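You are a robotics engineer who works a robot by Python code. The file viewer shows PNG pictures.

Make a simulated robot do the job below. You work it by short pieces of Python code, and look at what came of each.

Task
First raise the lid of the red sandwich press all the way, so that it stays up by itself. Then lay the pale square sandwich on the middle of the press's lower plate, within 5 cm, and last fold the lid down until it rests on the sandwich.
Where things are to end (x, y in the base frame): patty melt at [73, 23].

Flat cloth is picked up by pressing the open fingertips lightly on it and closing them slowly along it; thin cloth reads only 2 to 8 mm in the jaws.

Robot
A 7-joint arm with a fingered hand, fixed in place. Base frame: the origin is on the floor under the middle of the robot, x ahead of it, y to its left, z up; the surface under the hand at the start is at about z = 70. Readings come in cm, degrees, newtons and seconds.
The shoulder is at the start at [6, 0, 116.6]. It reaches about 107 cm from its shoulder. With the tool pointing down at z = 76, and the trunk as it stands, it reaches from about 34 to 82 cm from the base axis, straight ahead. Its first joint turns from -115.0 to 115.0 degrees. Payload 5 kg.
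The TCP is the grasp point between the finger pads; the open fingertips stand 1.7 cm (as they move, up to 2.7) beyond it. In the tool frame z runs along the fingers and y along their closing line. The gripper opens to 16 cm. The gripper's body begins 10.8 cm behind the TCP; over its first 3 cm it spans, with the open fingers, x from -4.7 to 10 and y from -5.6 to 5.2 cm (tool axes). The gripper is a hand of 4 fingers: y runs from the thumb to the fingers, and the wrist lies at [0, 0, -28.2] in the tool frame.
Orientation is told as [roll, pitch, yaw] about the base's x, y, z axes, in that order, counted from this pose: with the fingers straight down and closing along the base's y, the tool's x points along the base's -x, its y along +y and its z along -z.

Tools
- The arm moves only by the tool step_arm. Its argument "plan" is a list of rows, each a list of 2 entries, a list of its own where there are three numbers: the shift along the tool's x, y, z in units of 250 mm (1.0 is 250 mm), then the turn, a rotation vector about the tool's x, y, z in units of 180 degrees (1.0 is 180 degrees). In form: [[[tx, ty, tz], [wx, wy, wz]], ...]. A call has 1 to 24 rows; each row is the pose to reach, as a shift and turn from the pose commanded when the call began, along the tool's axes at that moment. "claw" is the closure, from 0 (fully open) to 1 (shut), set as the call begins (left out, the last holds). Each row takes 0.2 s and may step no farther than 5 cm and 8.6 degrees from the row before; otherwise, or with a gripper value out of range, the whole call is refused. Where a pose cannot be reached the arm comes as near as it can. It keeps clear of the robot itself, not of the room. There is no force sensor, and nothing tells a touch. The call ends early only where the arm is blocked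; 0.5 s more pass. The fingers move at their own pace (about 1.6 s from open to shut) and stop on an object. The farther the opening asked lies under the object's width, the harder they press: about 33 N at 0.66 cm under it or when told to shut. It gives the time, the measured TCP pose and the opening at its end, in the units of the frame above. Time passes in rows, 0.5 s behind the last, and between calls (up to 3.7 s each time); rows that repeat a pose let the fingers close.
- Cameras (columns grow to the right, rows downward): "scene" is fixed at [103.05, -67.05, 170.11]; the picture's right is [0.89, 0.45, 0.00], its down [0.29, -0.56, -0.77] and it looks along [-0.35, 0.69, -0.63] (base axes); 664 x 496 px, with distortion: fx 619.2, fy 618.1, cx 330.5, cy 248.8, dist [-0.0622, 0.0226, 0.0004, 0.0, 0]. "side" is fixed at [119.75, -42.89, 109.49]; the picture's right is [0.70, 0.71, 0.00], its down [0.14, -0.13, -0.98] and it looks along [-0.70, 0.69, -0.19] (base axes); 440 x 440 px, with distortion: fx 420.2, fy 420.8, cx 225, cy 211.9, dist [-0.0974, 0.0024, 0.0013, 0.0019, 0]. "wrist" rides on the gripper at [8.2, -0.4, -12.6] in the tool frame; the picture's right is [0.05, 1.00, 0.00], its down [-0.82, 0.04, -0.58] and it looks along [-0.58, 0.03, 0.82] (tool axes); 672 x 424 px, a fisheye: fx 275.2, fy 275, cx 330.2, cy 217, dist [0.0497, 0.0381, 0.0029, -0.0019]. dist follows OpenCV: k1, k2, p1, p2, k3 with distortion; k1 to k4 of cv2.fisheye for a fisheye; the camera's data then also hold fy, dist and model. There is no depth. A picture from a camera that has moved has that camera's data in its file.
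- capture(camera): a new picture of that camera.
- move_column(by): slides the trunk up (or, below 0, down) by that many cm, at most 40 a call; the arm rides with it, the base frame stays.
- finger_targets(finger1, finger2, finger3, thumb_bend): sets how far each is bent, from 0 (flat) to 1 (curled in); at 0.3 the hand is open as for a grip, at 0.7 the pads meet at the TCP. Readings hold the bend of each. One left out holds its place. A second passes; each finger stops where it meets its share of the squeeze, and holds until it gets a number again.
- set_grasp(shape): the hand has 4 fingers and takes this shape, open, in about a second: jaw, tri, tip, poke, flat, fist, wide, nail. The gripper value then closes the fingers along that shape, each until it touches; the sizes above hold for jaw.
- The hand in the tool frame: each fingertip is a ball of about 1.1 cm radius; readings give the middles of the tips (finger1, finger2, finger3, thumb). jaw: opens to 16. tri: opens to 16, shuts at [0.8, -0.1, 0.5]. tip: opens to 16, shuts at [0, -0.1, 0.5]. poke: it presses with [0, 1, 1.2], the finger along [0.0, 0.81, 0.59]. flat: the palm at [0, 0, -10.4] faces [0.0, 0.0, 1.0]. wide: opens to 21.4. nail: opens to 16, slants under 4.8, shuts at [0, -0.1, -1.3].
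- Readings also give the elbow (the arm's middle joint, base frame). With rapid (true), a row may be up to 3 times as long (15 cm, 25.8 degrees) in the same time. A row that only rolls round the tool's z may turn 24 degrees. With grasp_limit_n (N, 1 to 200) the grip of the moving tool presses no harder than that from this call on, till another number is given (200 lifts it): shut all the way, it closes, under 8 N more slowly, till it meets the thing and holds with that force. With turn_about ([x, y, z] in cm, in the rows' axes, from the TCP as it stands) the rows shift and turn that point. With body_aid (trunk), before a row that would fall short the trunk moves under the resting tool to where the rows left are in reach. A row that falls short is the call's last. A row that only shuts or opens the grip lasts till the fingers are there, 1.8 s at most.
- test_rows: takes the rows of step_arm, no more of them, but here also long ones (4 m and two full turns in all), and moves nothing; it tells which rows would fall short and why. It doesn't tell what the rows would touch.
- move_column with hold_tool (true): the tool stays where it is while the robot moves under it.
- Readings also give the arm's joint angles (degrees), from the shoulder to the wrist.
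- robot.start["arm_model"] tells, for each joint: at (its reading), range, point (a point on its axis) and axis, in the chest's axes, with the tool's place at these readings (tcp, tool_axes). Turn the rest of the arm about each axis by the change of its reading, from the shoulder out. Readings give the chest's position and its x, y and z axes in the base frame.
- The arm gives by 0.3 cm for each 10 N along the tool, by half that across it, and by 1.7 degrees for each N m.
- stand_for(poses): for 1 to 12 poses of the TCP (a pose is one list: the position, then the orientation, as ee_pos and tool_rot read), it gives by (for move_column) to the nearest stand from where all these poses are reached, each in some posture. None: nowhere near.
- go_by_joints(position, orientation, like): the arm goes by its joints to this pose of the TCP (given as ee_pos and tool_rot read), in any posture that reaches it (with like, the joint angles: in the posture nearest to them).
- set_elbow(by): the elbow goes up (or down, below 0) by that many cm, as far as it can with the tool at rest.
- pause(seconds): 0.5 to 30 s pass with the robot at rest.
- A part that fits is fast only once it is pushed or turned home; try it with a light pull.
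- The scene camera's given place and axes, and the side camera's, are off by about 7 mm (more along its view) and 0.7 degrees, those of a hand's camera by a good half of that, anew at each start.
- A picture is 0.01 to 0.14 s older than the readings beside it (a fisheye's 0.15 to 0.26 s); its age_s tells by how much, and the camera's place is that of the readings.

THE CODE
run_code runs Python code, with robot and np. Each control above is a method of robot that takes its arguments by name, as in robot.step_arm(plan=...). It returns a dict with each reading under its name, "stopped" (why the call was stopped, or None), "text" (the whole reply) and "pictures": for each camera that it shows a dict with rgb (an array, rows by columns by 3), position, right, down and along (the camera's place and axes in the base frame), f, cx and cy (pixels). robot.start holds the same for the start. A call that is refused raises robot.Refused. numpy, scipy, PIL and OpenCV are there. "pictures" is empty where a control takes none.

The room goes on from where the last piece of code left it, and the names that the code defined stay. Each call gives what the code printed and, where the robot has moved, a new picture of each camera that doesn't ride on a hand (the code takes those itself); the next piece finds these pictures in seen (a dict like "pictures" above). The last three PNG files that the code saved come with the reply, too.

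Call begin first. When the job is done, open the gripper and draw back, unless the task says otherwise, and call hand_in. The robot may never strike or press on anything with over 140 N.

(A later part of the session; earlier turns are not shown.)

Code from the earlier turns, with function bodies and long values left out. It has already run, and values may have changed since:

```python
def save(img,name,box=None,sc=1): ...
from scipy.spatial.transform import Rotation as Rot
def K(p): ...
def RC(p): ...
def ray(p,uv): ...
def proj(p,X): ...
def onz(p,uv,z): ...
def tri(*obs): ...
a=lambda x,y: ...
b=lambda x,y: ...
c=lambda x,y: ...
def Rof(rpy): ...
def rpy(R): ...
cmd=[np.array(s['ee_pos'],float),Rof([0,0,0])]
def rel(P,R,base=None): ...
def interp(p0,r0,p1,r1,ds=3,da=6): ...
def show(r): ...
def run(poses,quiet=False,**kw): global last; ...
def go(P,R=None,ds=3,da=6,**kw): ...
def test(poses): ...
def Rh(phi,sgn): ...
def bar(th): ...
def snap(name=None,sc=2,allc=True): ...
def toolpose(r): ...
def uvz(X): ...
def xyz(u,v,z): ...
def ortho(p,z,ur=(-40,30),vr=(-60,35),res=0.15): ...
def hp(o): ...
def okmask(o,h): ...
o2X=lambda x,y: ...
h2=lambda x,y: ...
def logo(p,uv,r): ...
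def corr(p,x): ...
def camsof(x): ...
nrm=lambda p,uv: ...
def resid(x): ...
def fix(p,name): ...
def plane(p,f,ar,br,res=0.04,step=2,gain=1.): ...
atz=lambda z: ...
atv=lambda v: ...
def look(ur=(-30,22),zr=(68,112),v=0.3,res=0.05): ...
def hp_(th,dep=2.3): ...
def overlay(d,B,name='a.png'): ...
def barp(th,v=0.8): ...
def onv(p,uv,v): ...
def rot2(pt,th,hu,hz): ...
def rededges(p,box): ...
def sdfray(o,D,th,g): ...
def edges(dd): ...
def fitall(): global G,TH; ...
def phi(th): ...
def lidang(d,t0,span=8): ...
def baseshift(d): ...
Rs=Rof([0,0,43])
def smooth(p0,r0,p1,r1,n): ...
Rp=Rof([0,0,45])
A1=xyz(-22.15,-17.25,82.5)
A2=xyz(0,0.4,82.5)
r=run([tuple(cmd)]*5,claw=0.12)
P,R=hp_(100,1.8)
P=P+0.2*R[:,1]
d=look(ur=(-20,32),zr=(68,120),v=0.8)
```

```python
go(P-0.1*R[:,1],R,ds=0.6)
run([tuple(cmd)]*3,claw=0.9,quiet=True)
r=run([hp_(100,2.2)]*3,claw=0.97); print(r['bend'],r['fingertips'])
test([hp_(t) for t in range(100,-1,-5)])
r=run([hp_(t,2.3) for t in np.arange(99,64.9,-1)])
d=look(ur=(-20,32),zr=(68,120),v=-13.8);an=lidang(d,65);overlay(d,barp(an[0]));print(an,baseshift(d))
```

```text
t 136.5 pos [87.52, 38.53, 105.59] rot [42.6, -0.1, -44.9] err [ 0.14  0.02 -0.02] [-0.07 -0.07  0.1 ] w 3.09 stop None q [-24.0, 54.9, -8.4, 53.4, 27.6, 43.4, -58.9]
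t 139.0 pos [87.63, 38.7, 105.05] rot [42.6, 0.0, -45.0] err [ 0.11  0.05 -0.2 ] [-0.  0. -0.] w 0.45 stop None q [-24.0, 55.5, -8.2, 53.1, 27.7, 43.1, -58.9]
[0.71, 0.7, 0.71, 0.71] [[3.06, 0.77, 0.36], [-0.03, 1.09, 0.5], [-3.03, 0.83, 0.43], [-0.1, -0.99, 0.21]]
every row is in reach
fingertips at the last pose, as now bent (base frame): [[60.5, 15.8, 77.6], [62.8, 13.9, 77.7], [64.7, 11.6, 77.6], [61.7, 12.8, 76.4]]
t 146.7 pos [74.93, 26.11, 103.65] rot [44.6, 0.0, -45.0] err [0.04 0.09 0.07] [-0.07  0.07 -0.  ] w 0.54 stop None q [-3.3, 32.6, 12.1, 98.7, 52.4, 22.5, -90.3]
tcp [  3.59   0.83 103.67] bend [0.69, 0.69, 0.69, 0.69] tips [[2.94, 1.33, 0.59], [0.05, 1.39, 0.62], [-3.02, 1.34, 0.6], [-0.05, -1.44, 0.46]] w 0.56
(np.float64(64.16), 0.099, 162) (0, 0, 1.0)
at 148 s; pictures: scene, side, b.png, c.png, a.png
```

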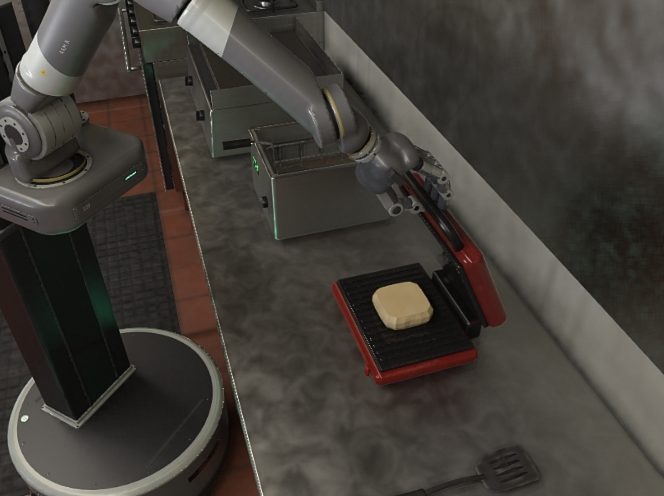

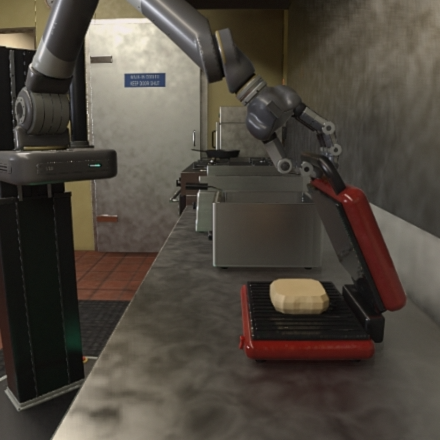

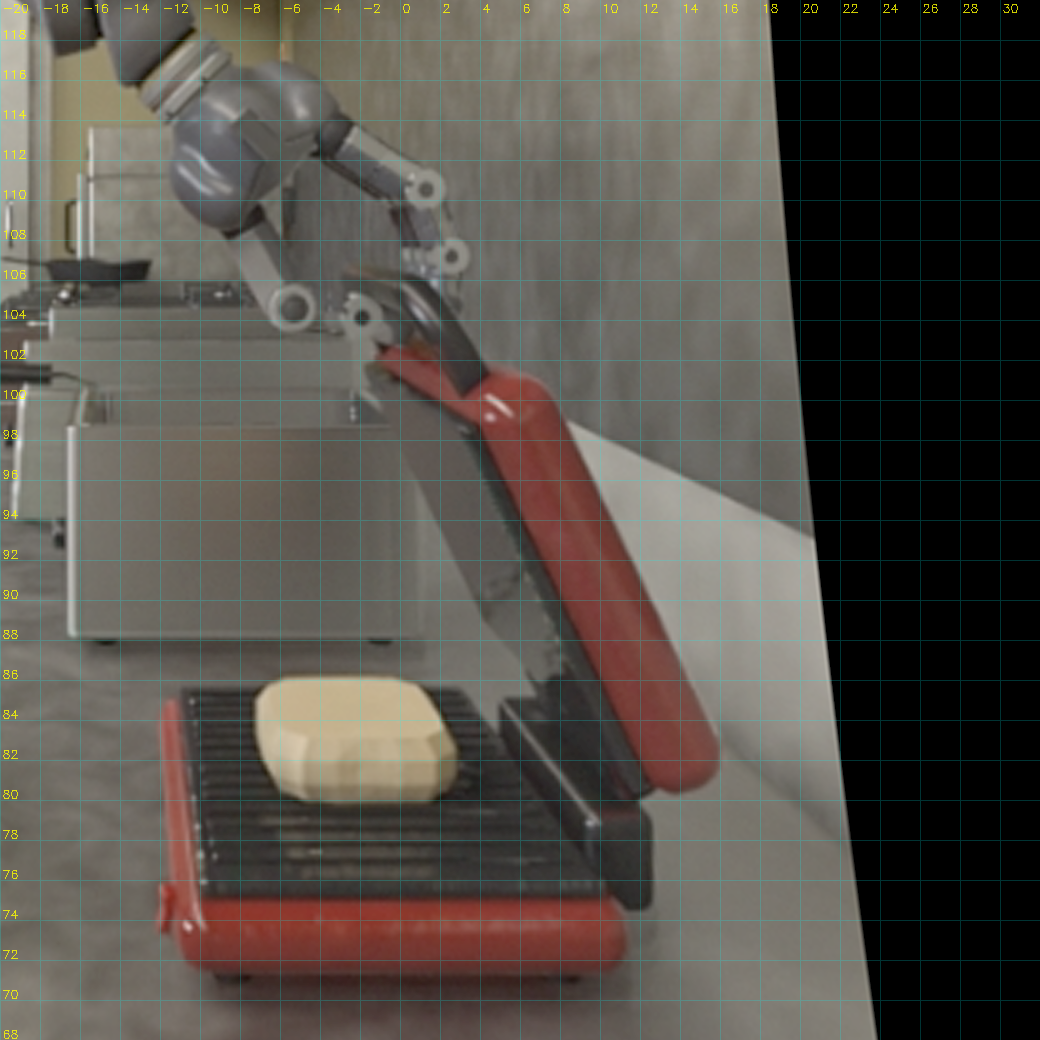

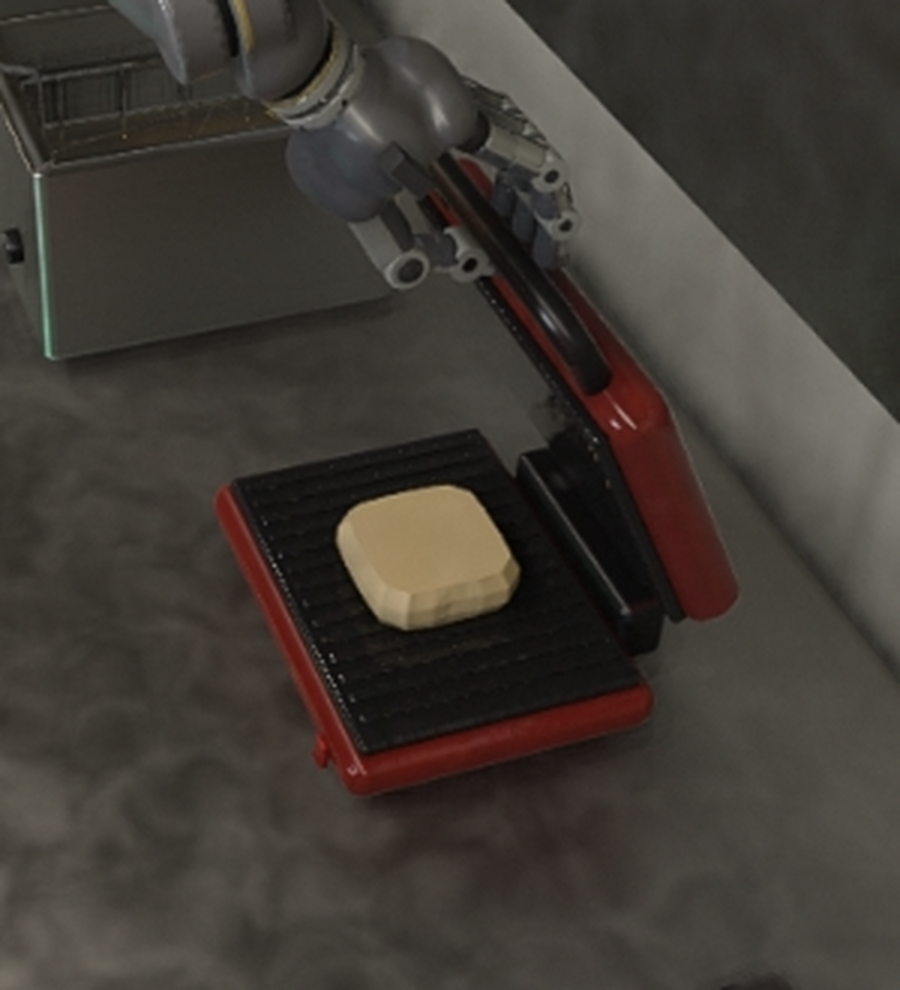

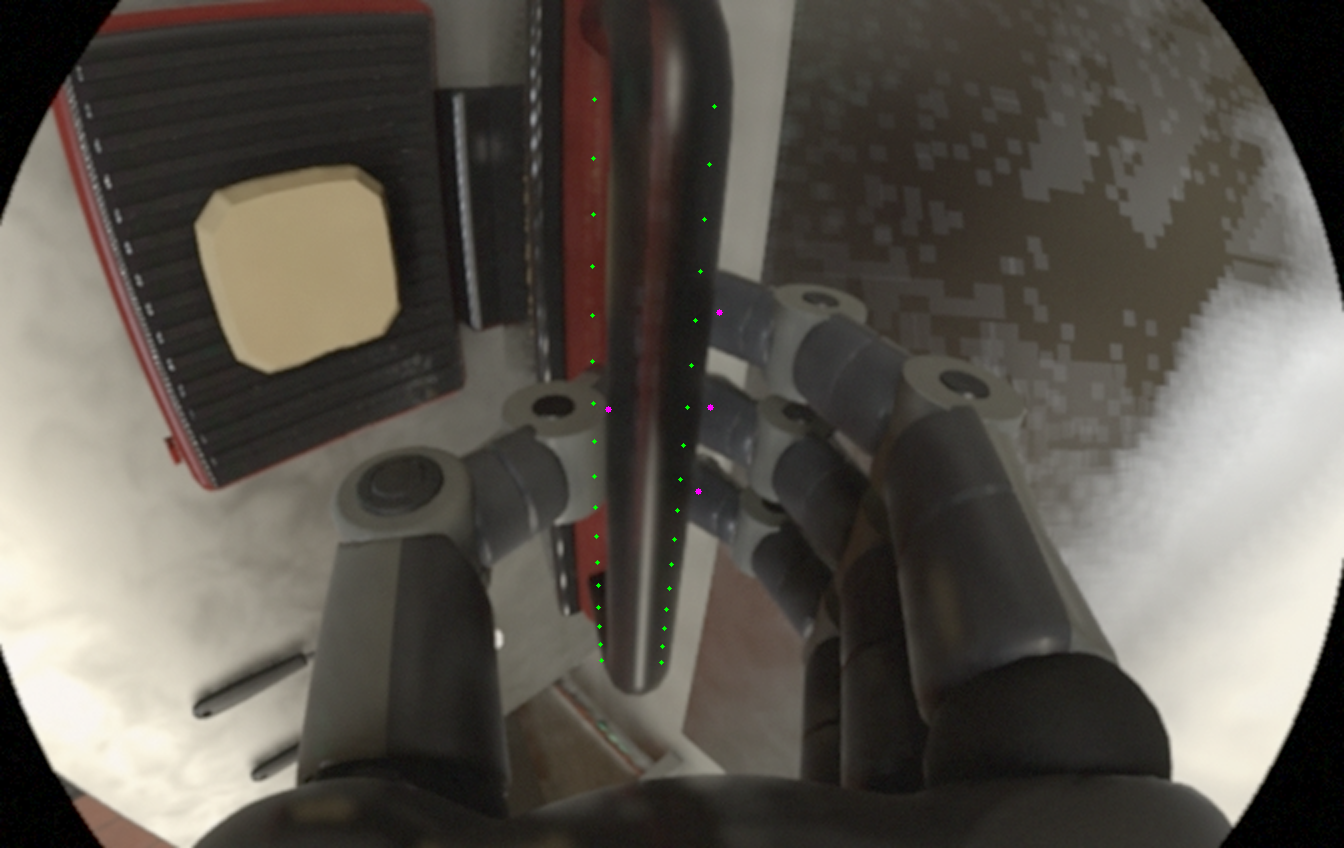

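```python
r=run([hp_(t,2.3) for t in np.arange(64,21.9,-1)]);th=22
d=snap();prev=lidang(d,21)[0];print(th,prev)
while th>2:
    r=run([hp_(t,2.3) for t in np.arange(th-.5,th-2.01,-.5)],quiet=True);th-=2
    d=snap();an=lidang(d,th,5);print(th,an,baseshift(d),np.array(r['ee_pos'])-cmd[0],d['r']['width'],d['r']['bend'])
    if an[0]-th>0.4: break
    prev=an[0]
d=look(ur=(-30,18),zr=(68,98),v=-4.5,res=0.04);overlay(d,barp(an[0]))
```

```text
t 156.9 pos [63.89, 14.98, 88.09] rot [48.1, 0.2, -44.8] err [ 0.09  0.05 -0.23] [0.09 0.19 0.2 ] w 0.5 stop None q [6.1, 39.2, 6.7, 123.3, 109.3, 39.6, -172.1]
22 21.06
20 (np.float64(19.36), 0.067, 389) (0, 0, 0.99) [ 0.11  0.03 -0.08] 0.52 [0.69, 0.69, 0.69, 0.69]
18 (np.float64(17.42), 0.064, 391) (0, 0, 0.99) [ 0.05  0.18 -0.11] 0.38 [0.69, 0.69, 0.69, 0.69]
16 (np.float64(15.33), 0.072, 403) (0, 0, 0.99) [ 0.15  0.   -0.14] 0.5 [0.69, 0.69, 0.69, 0.69]
14 (np.float64(13.38), 0.071, 414) (0, 0, 0.99) [ 0.12 -0.1  -0.02] 0.41 [0.69, 0.69, 0.69, 0.69]
12 (np.float64(11.57), 0.062, 414) (0, 0, 0.99) [0.09 0.06 0.01] 0.47 [0.69, 0.69, 0.69, 0.69]
10 (np.float64(10.6), 0.066, 430) (0, 0, 0.99) [ 0.11 -0.06  0.03] 0.59 [0.69, 0.69, 0.69, 0.68]
tcp [-14.14   0.67  82.44] bend [0.69, 0.69, 0.69, 0.68] tips [[2.94, 1.33, 0.59], [0.05, 1.39, 0.62], [-3.02, 1.34, 0.6], [0.07, -1.48, 0.43]] w 0.59
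at 172 s; pictures: scene, side, b.png, c.png, a.png
```

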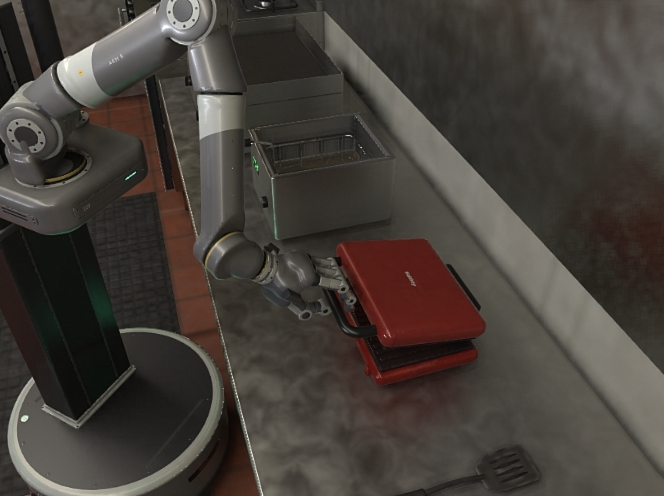

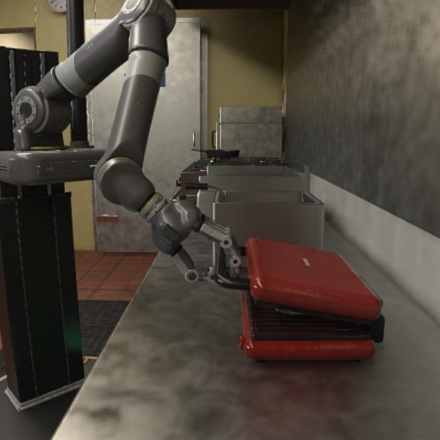

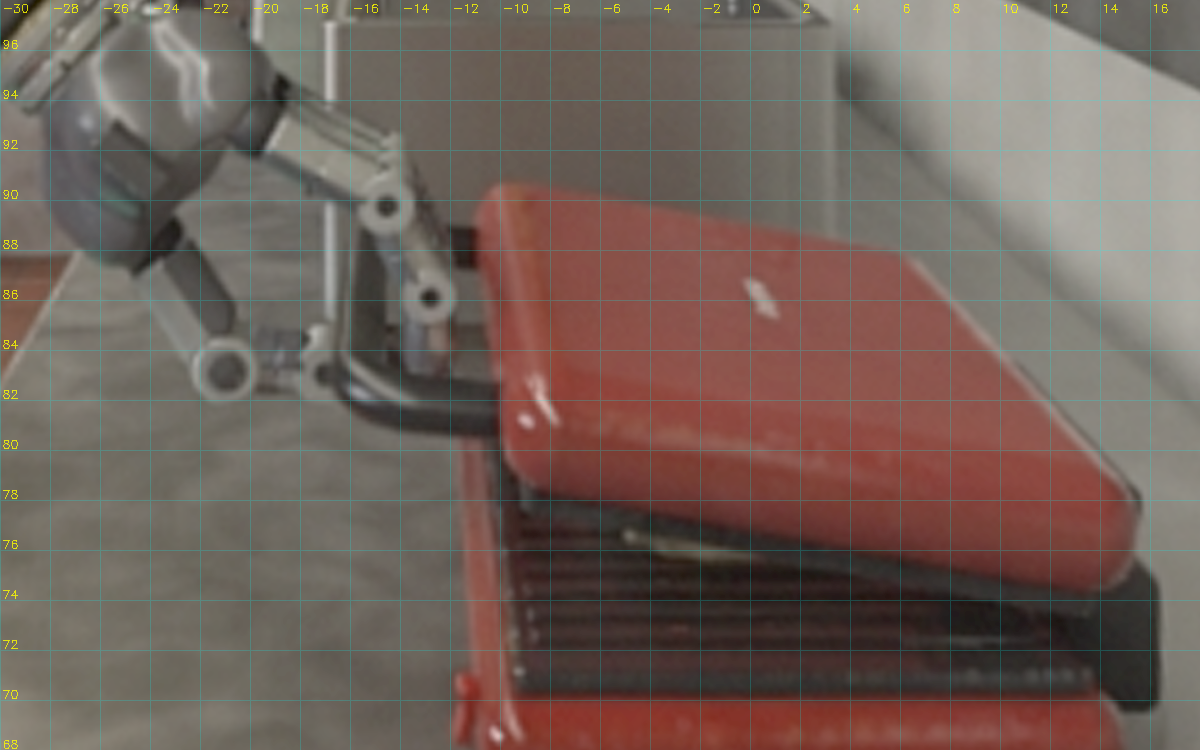

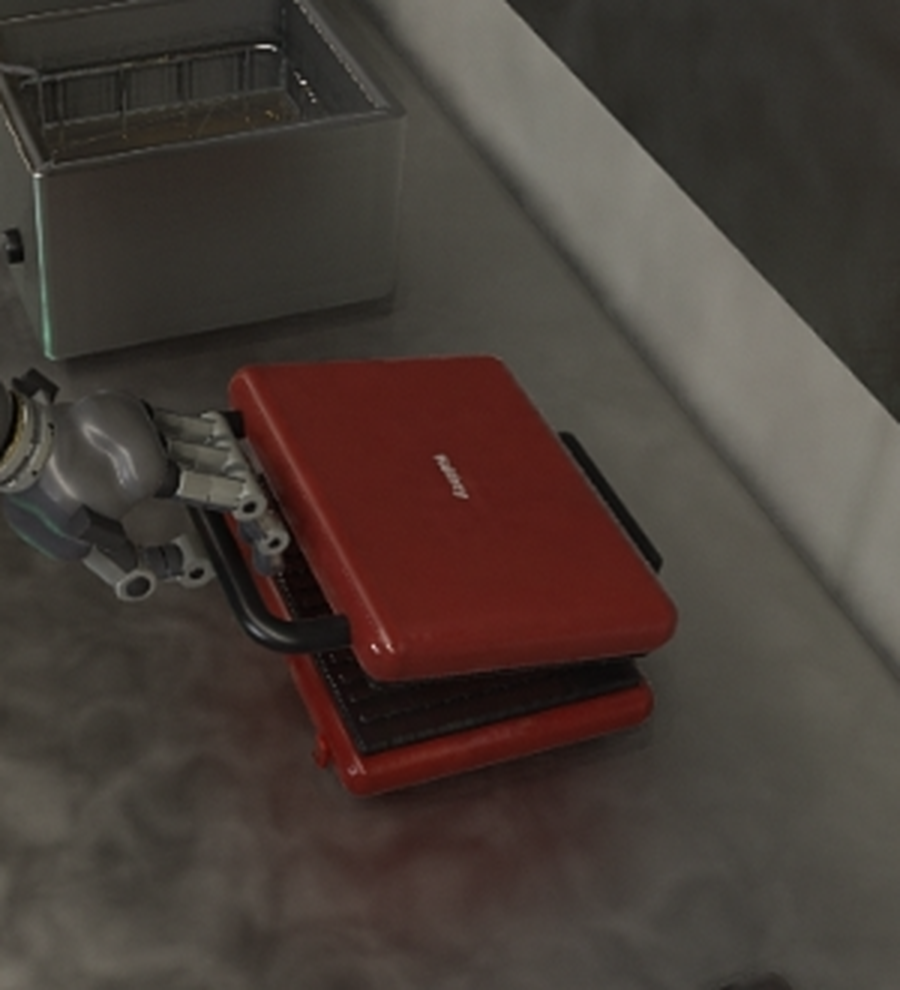

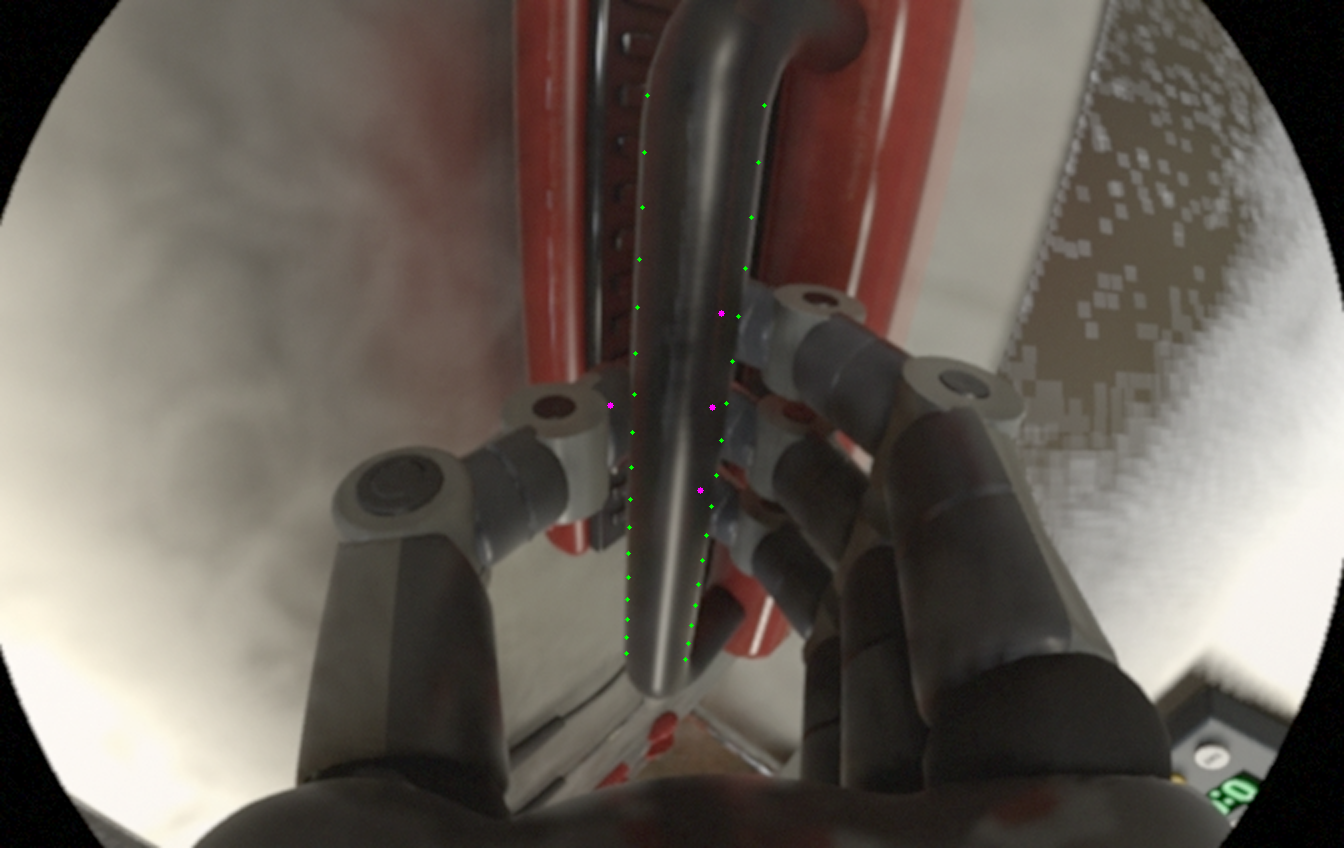

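```python
print(d['r']['joint angles'],d['r']['elbow'])
P,R=hp_(10.5,1.9)
test([(P,R),(P-5.5*R[:,2],R),(P-9*R[:,2],R),(P-9*R[:,2]+[0,0,8],Rh(65,1)),(xyz(-22,0,108),Rh(90,1))])
run([(P,R)]*2,quiet=True)
run([(P,R)]*4,claw=0.79)
d=snap();an=lidang(d,10,5);print(an)
P2,R=hp_(an[0],-3.8)
go(P2,R,ds=0.6)
d=look(ur=(-30,18),zr=(68,98),v=-4.5,res=0.04);print(lidang(d,10,5),baseshift(d))
```

```text
[-27.3, 53.8, -31.5, 123.3, 107.7, 72.8, -172.7] [36.66, 13.8, 135.59]
every row is in reach
fingertips at the last pose, as now bent (base frame): [[56.3, 10.5, 107.4], [58.4, 8.4, 107.4], [60.5, 6.2, 107.4], [56.4, 6.4, 107.6]]
t 173.9 pos [62.35, 13.26, 83.06] rot [49.1, -0.1, -44.9] err [ 0.09 -0.13  0.15] [-0.09 -0.05  0.1 ] w 3.44 stop None q [-27.3, 53.0, -31.8, 123.8, 107.1, 72.7, -172.5]
(np.float64(10.45), 0.065, 411)
t 177.4 pos [59.33, 10.37, 86.61] rot [49.1, -0.1, -44.9] err [ 0.13  0.04 -0.  ] [-0.09 -0.05  0.1 ] w 3.44 stop None q [-34.3, 51.8, -44.1, 130.3, 100.2, 82.9, -172.6]
tcp [-18.6    0.74  86.61] bend [0.62, 0.62, 0.62, 0.61] tips [[3.0, 2.66, 0.62], [0.01, 2.71, 0.62], [-3.0, 2.66, 0.55], [0.05, -2.98, 0.41]] w 3.44
(np.float64(10.47), 0.054, 429) (0, 0, 0.99)
at 178 s; pictures: scene, side, a.png, b.png, c.png
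```

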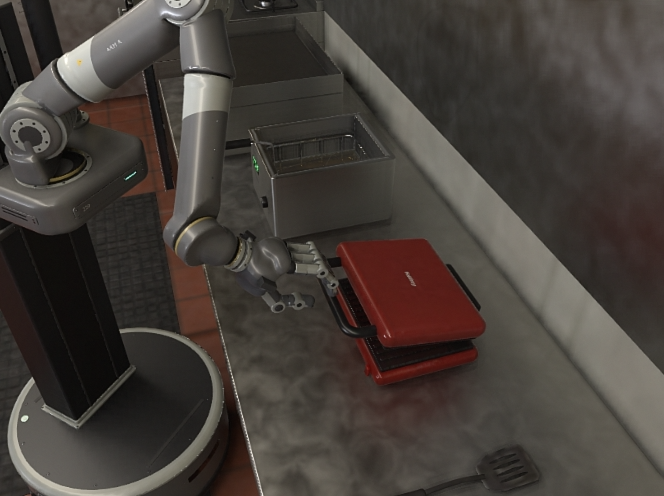

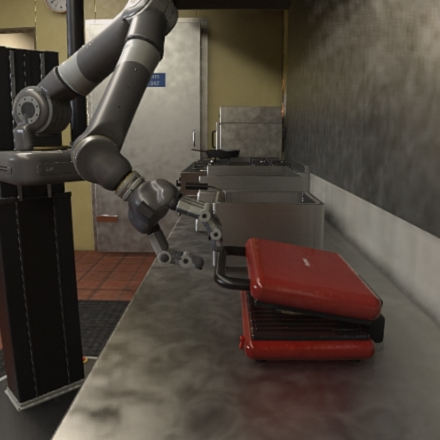

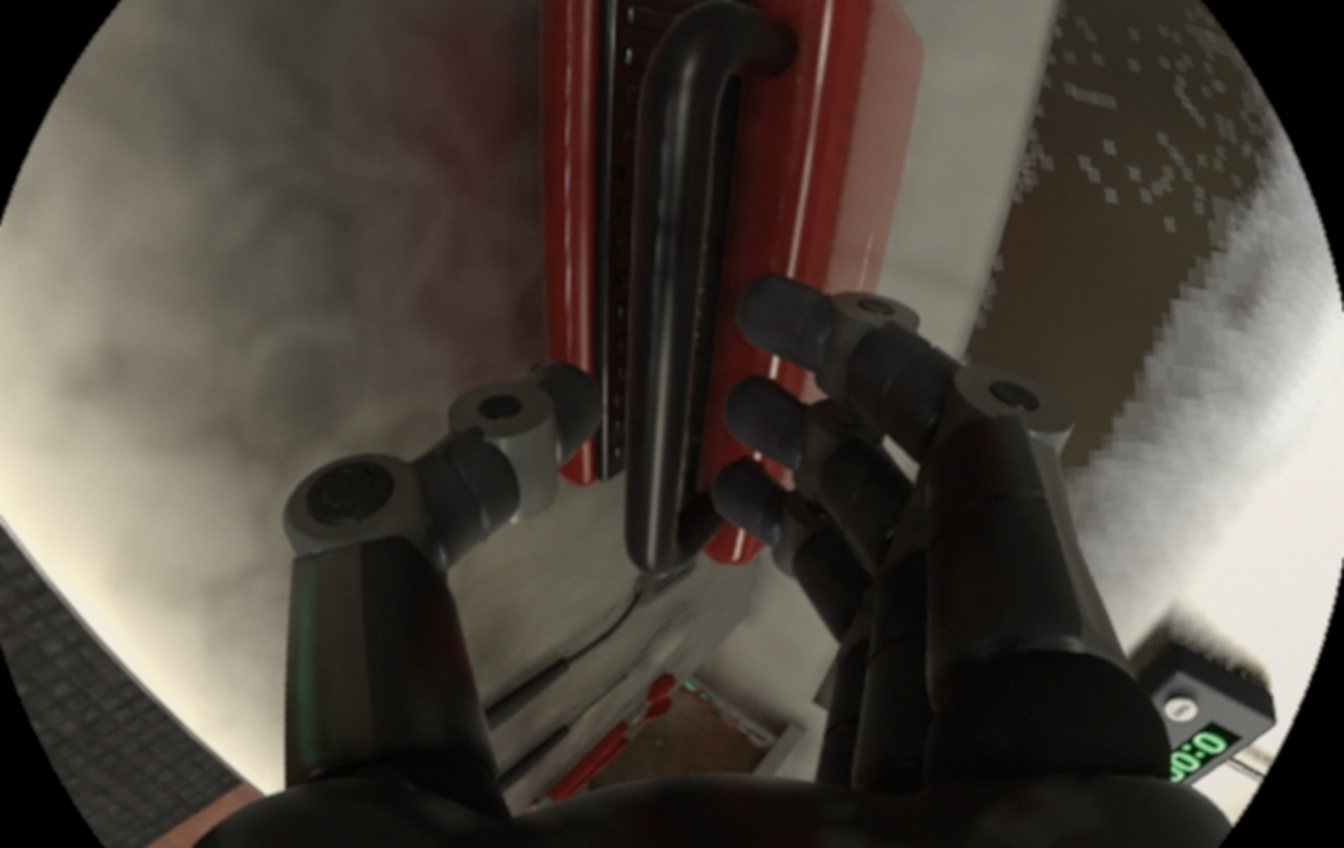

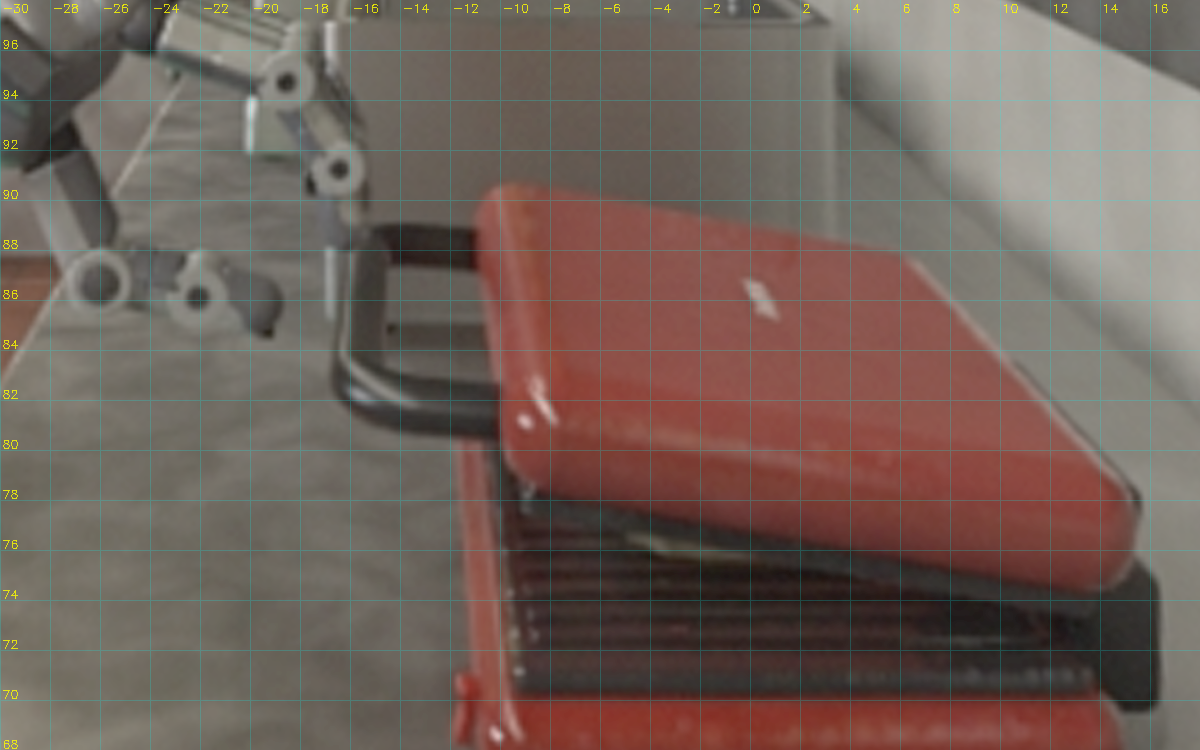

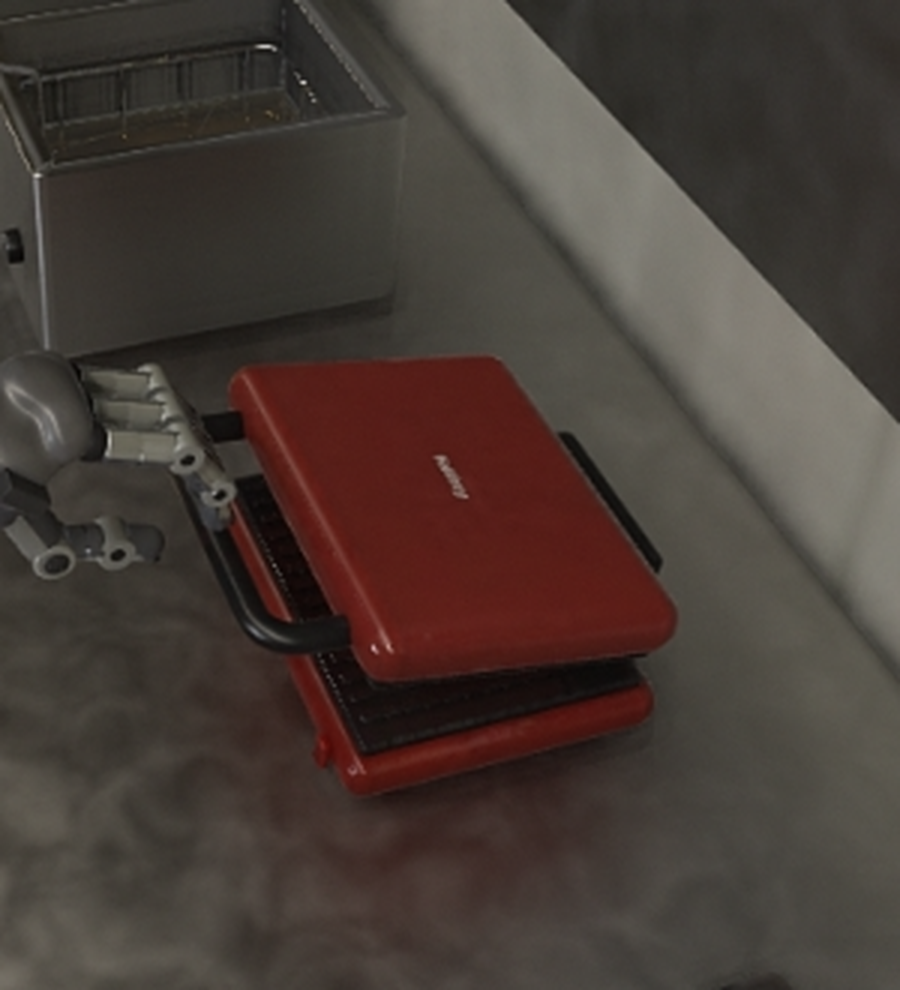

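```python
go(P2-2*R[:,2]+[0,0,2],R,ds=1,quiet=True)
go(cmd[0]+[0,0,7],Rh(65,1),ds=1.5,da=4,quiet=True)
go(xyz(-22,0,112),Rh(90,1),ds=2,da=4)
run([tuple(cmd)]*6,claw=0.0)
robot.pause(seconds=5)
d=look(ur=(-30,18),zr=(68,98),v=-4.5,res=0.04);print(lidang(d,10,5),baseshift(d))
```

```text
t 183.4 pos [57.49, 7.34, 112.09] rot [-0.1, -0.2, -45.4] err [ 0.05 -0.1   0.09] [-0.21 -0.07 -0.4 ] w 3.45 stop None q [-63.4, 38.3, -79.3, 97.2, 10.7, 92.7, -95.0]
t 185.7 pos [57.5, 7.34, 112.11] rot [0.0, -0.1, -45.3] err [ 0.06 -0.1   0.11] [-0.07 -0.07 -0.3 ] w 15.96 stop None q [-63.4, 38.2, -79.3, 97.1, 10.7, 92.8, -95.1]
tcp [-22.03  -0.11 112.11] bend [0.3, 0.3, 0.3, 0.3] tips [[2.91, 9.12, 0.57], [-0.04, 9.1, 0.58], [-2.94, 9.16, 0.59], [0.0, -9.3, 0.33]] w 15.96
(np.float64(10.46), 0.06, 432) (0, 0, 0.99)
at 192 s; pictures: scene, side, a.png, b.png, c.png
```

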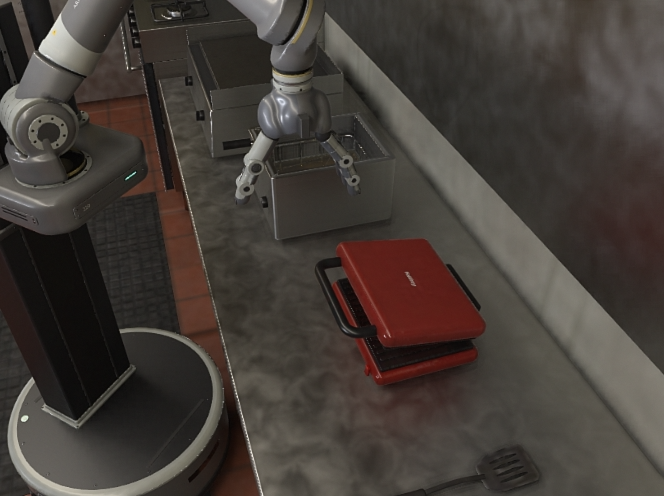

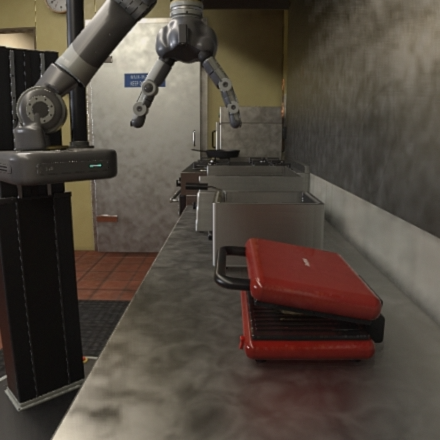

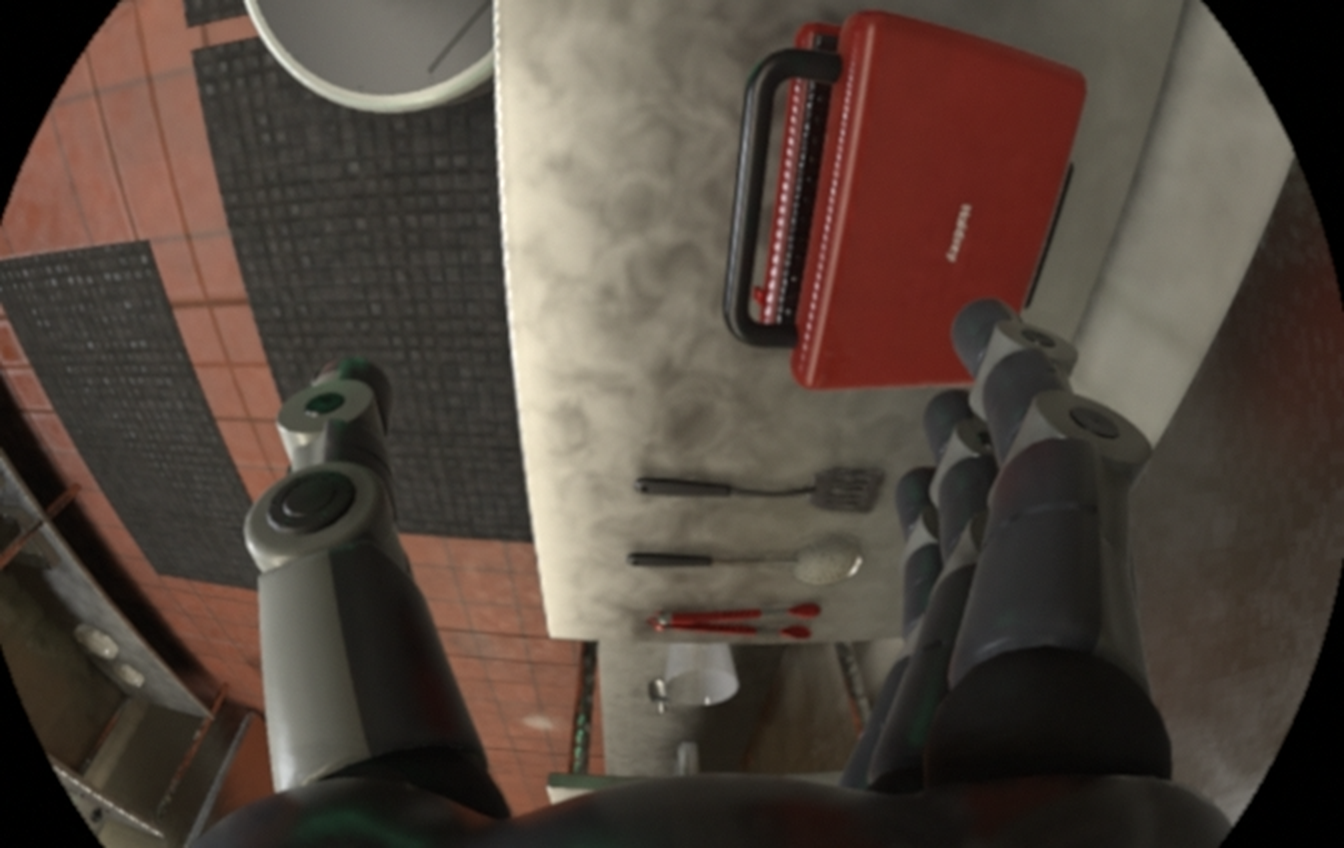

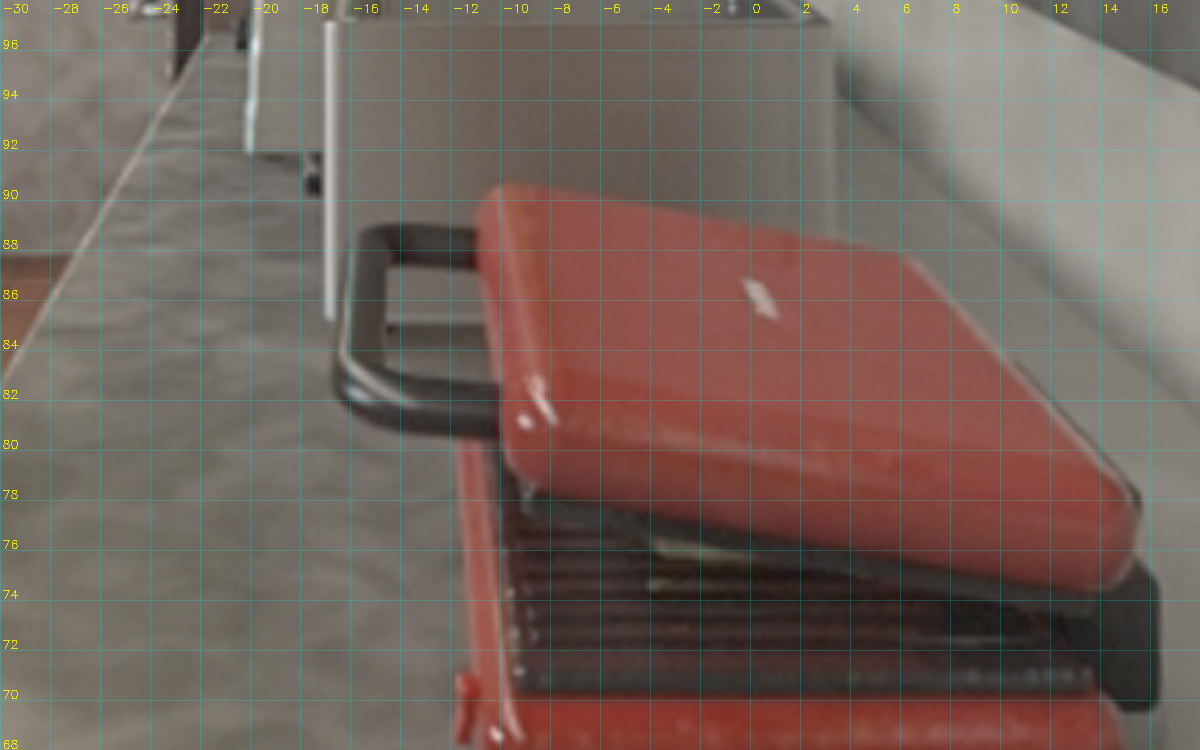

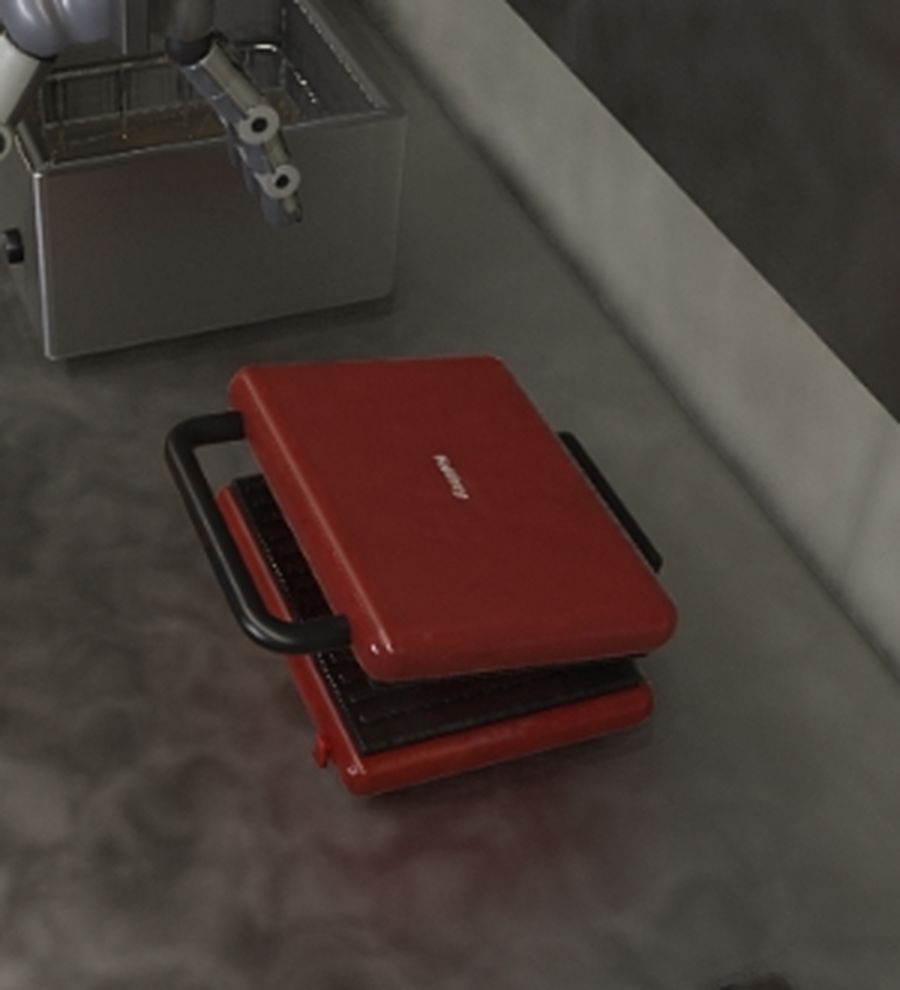

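Request:
hand_in()

```text
Handed in.
```

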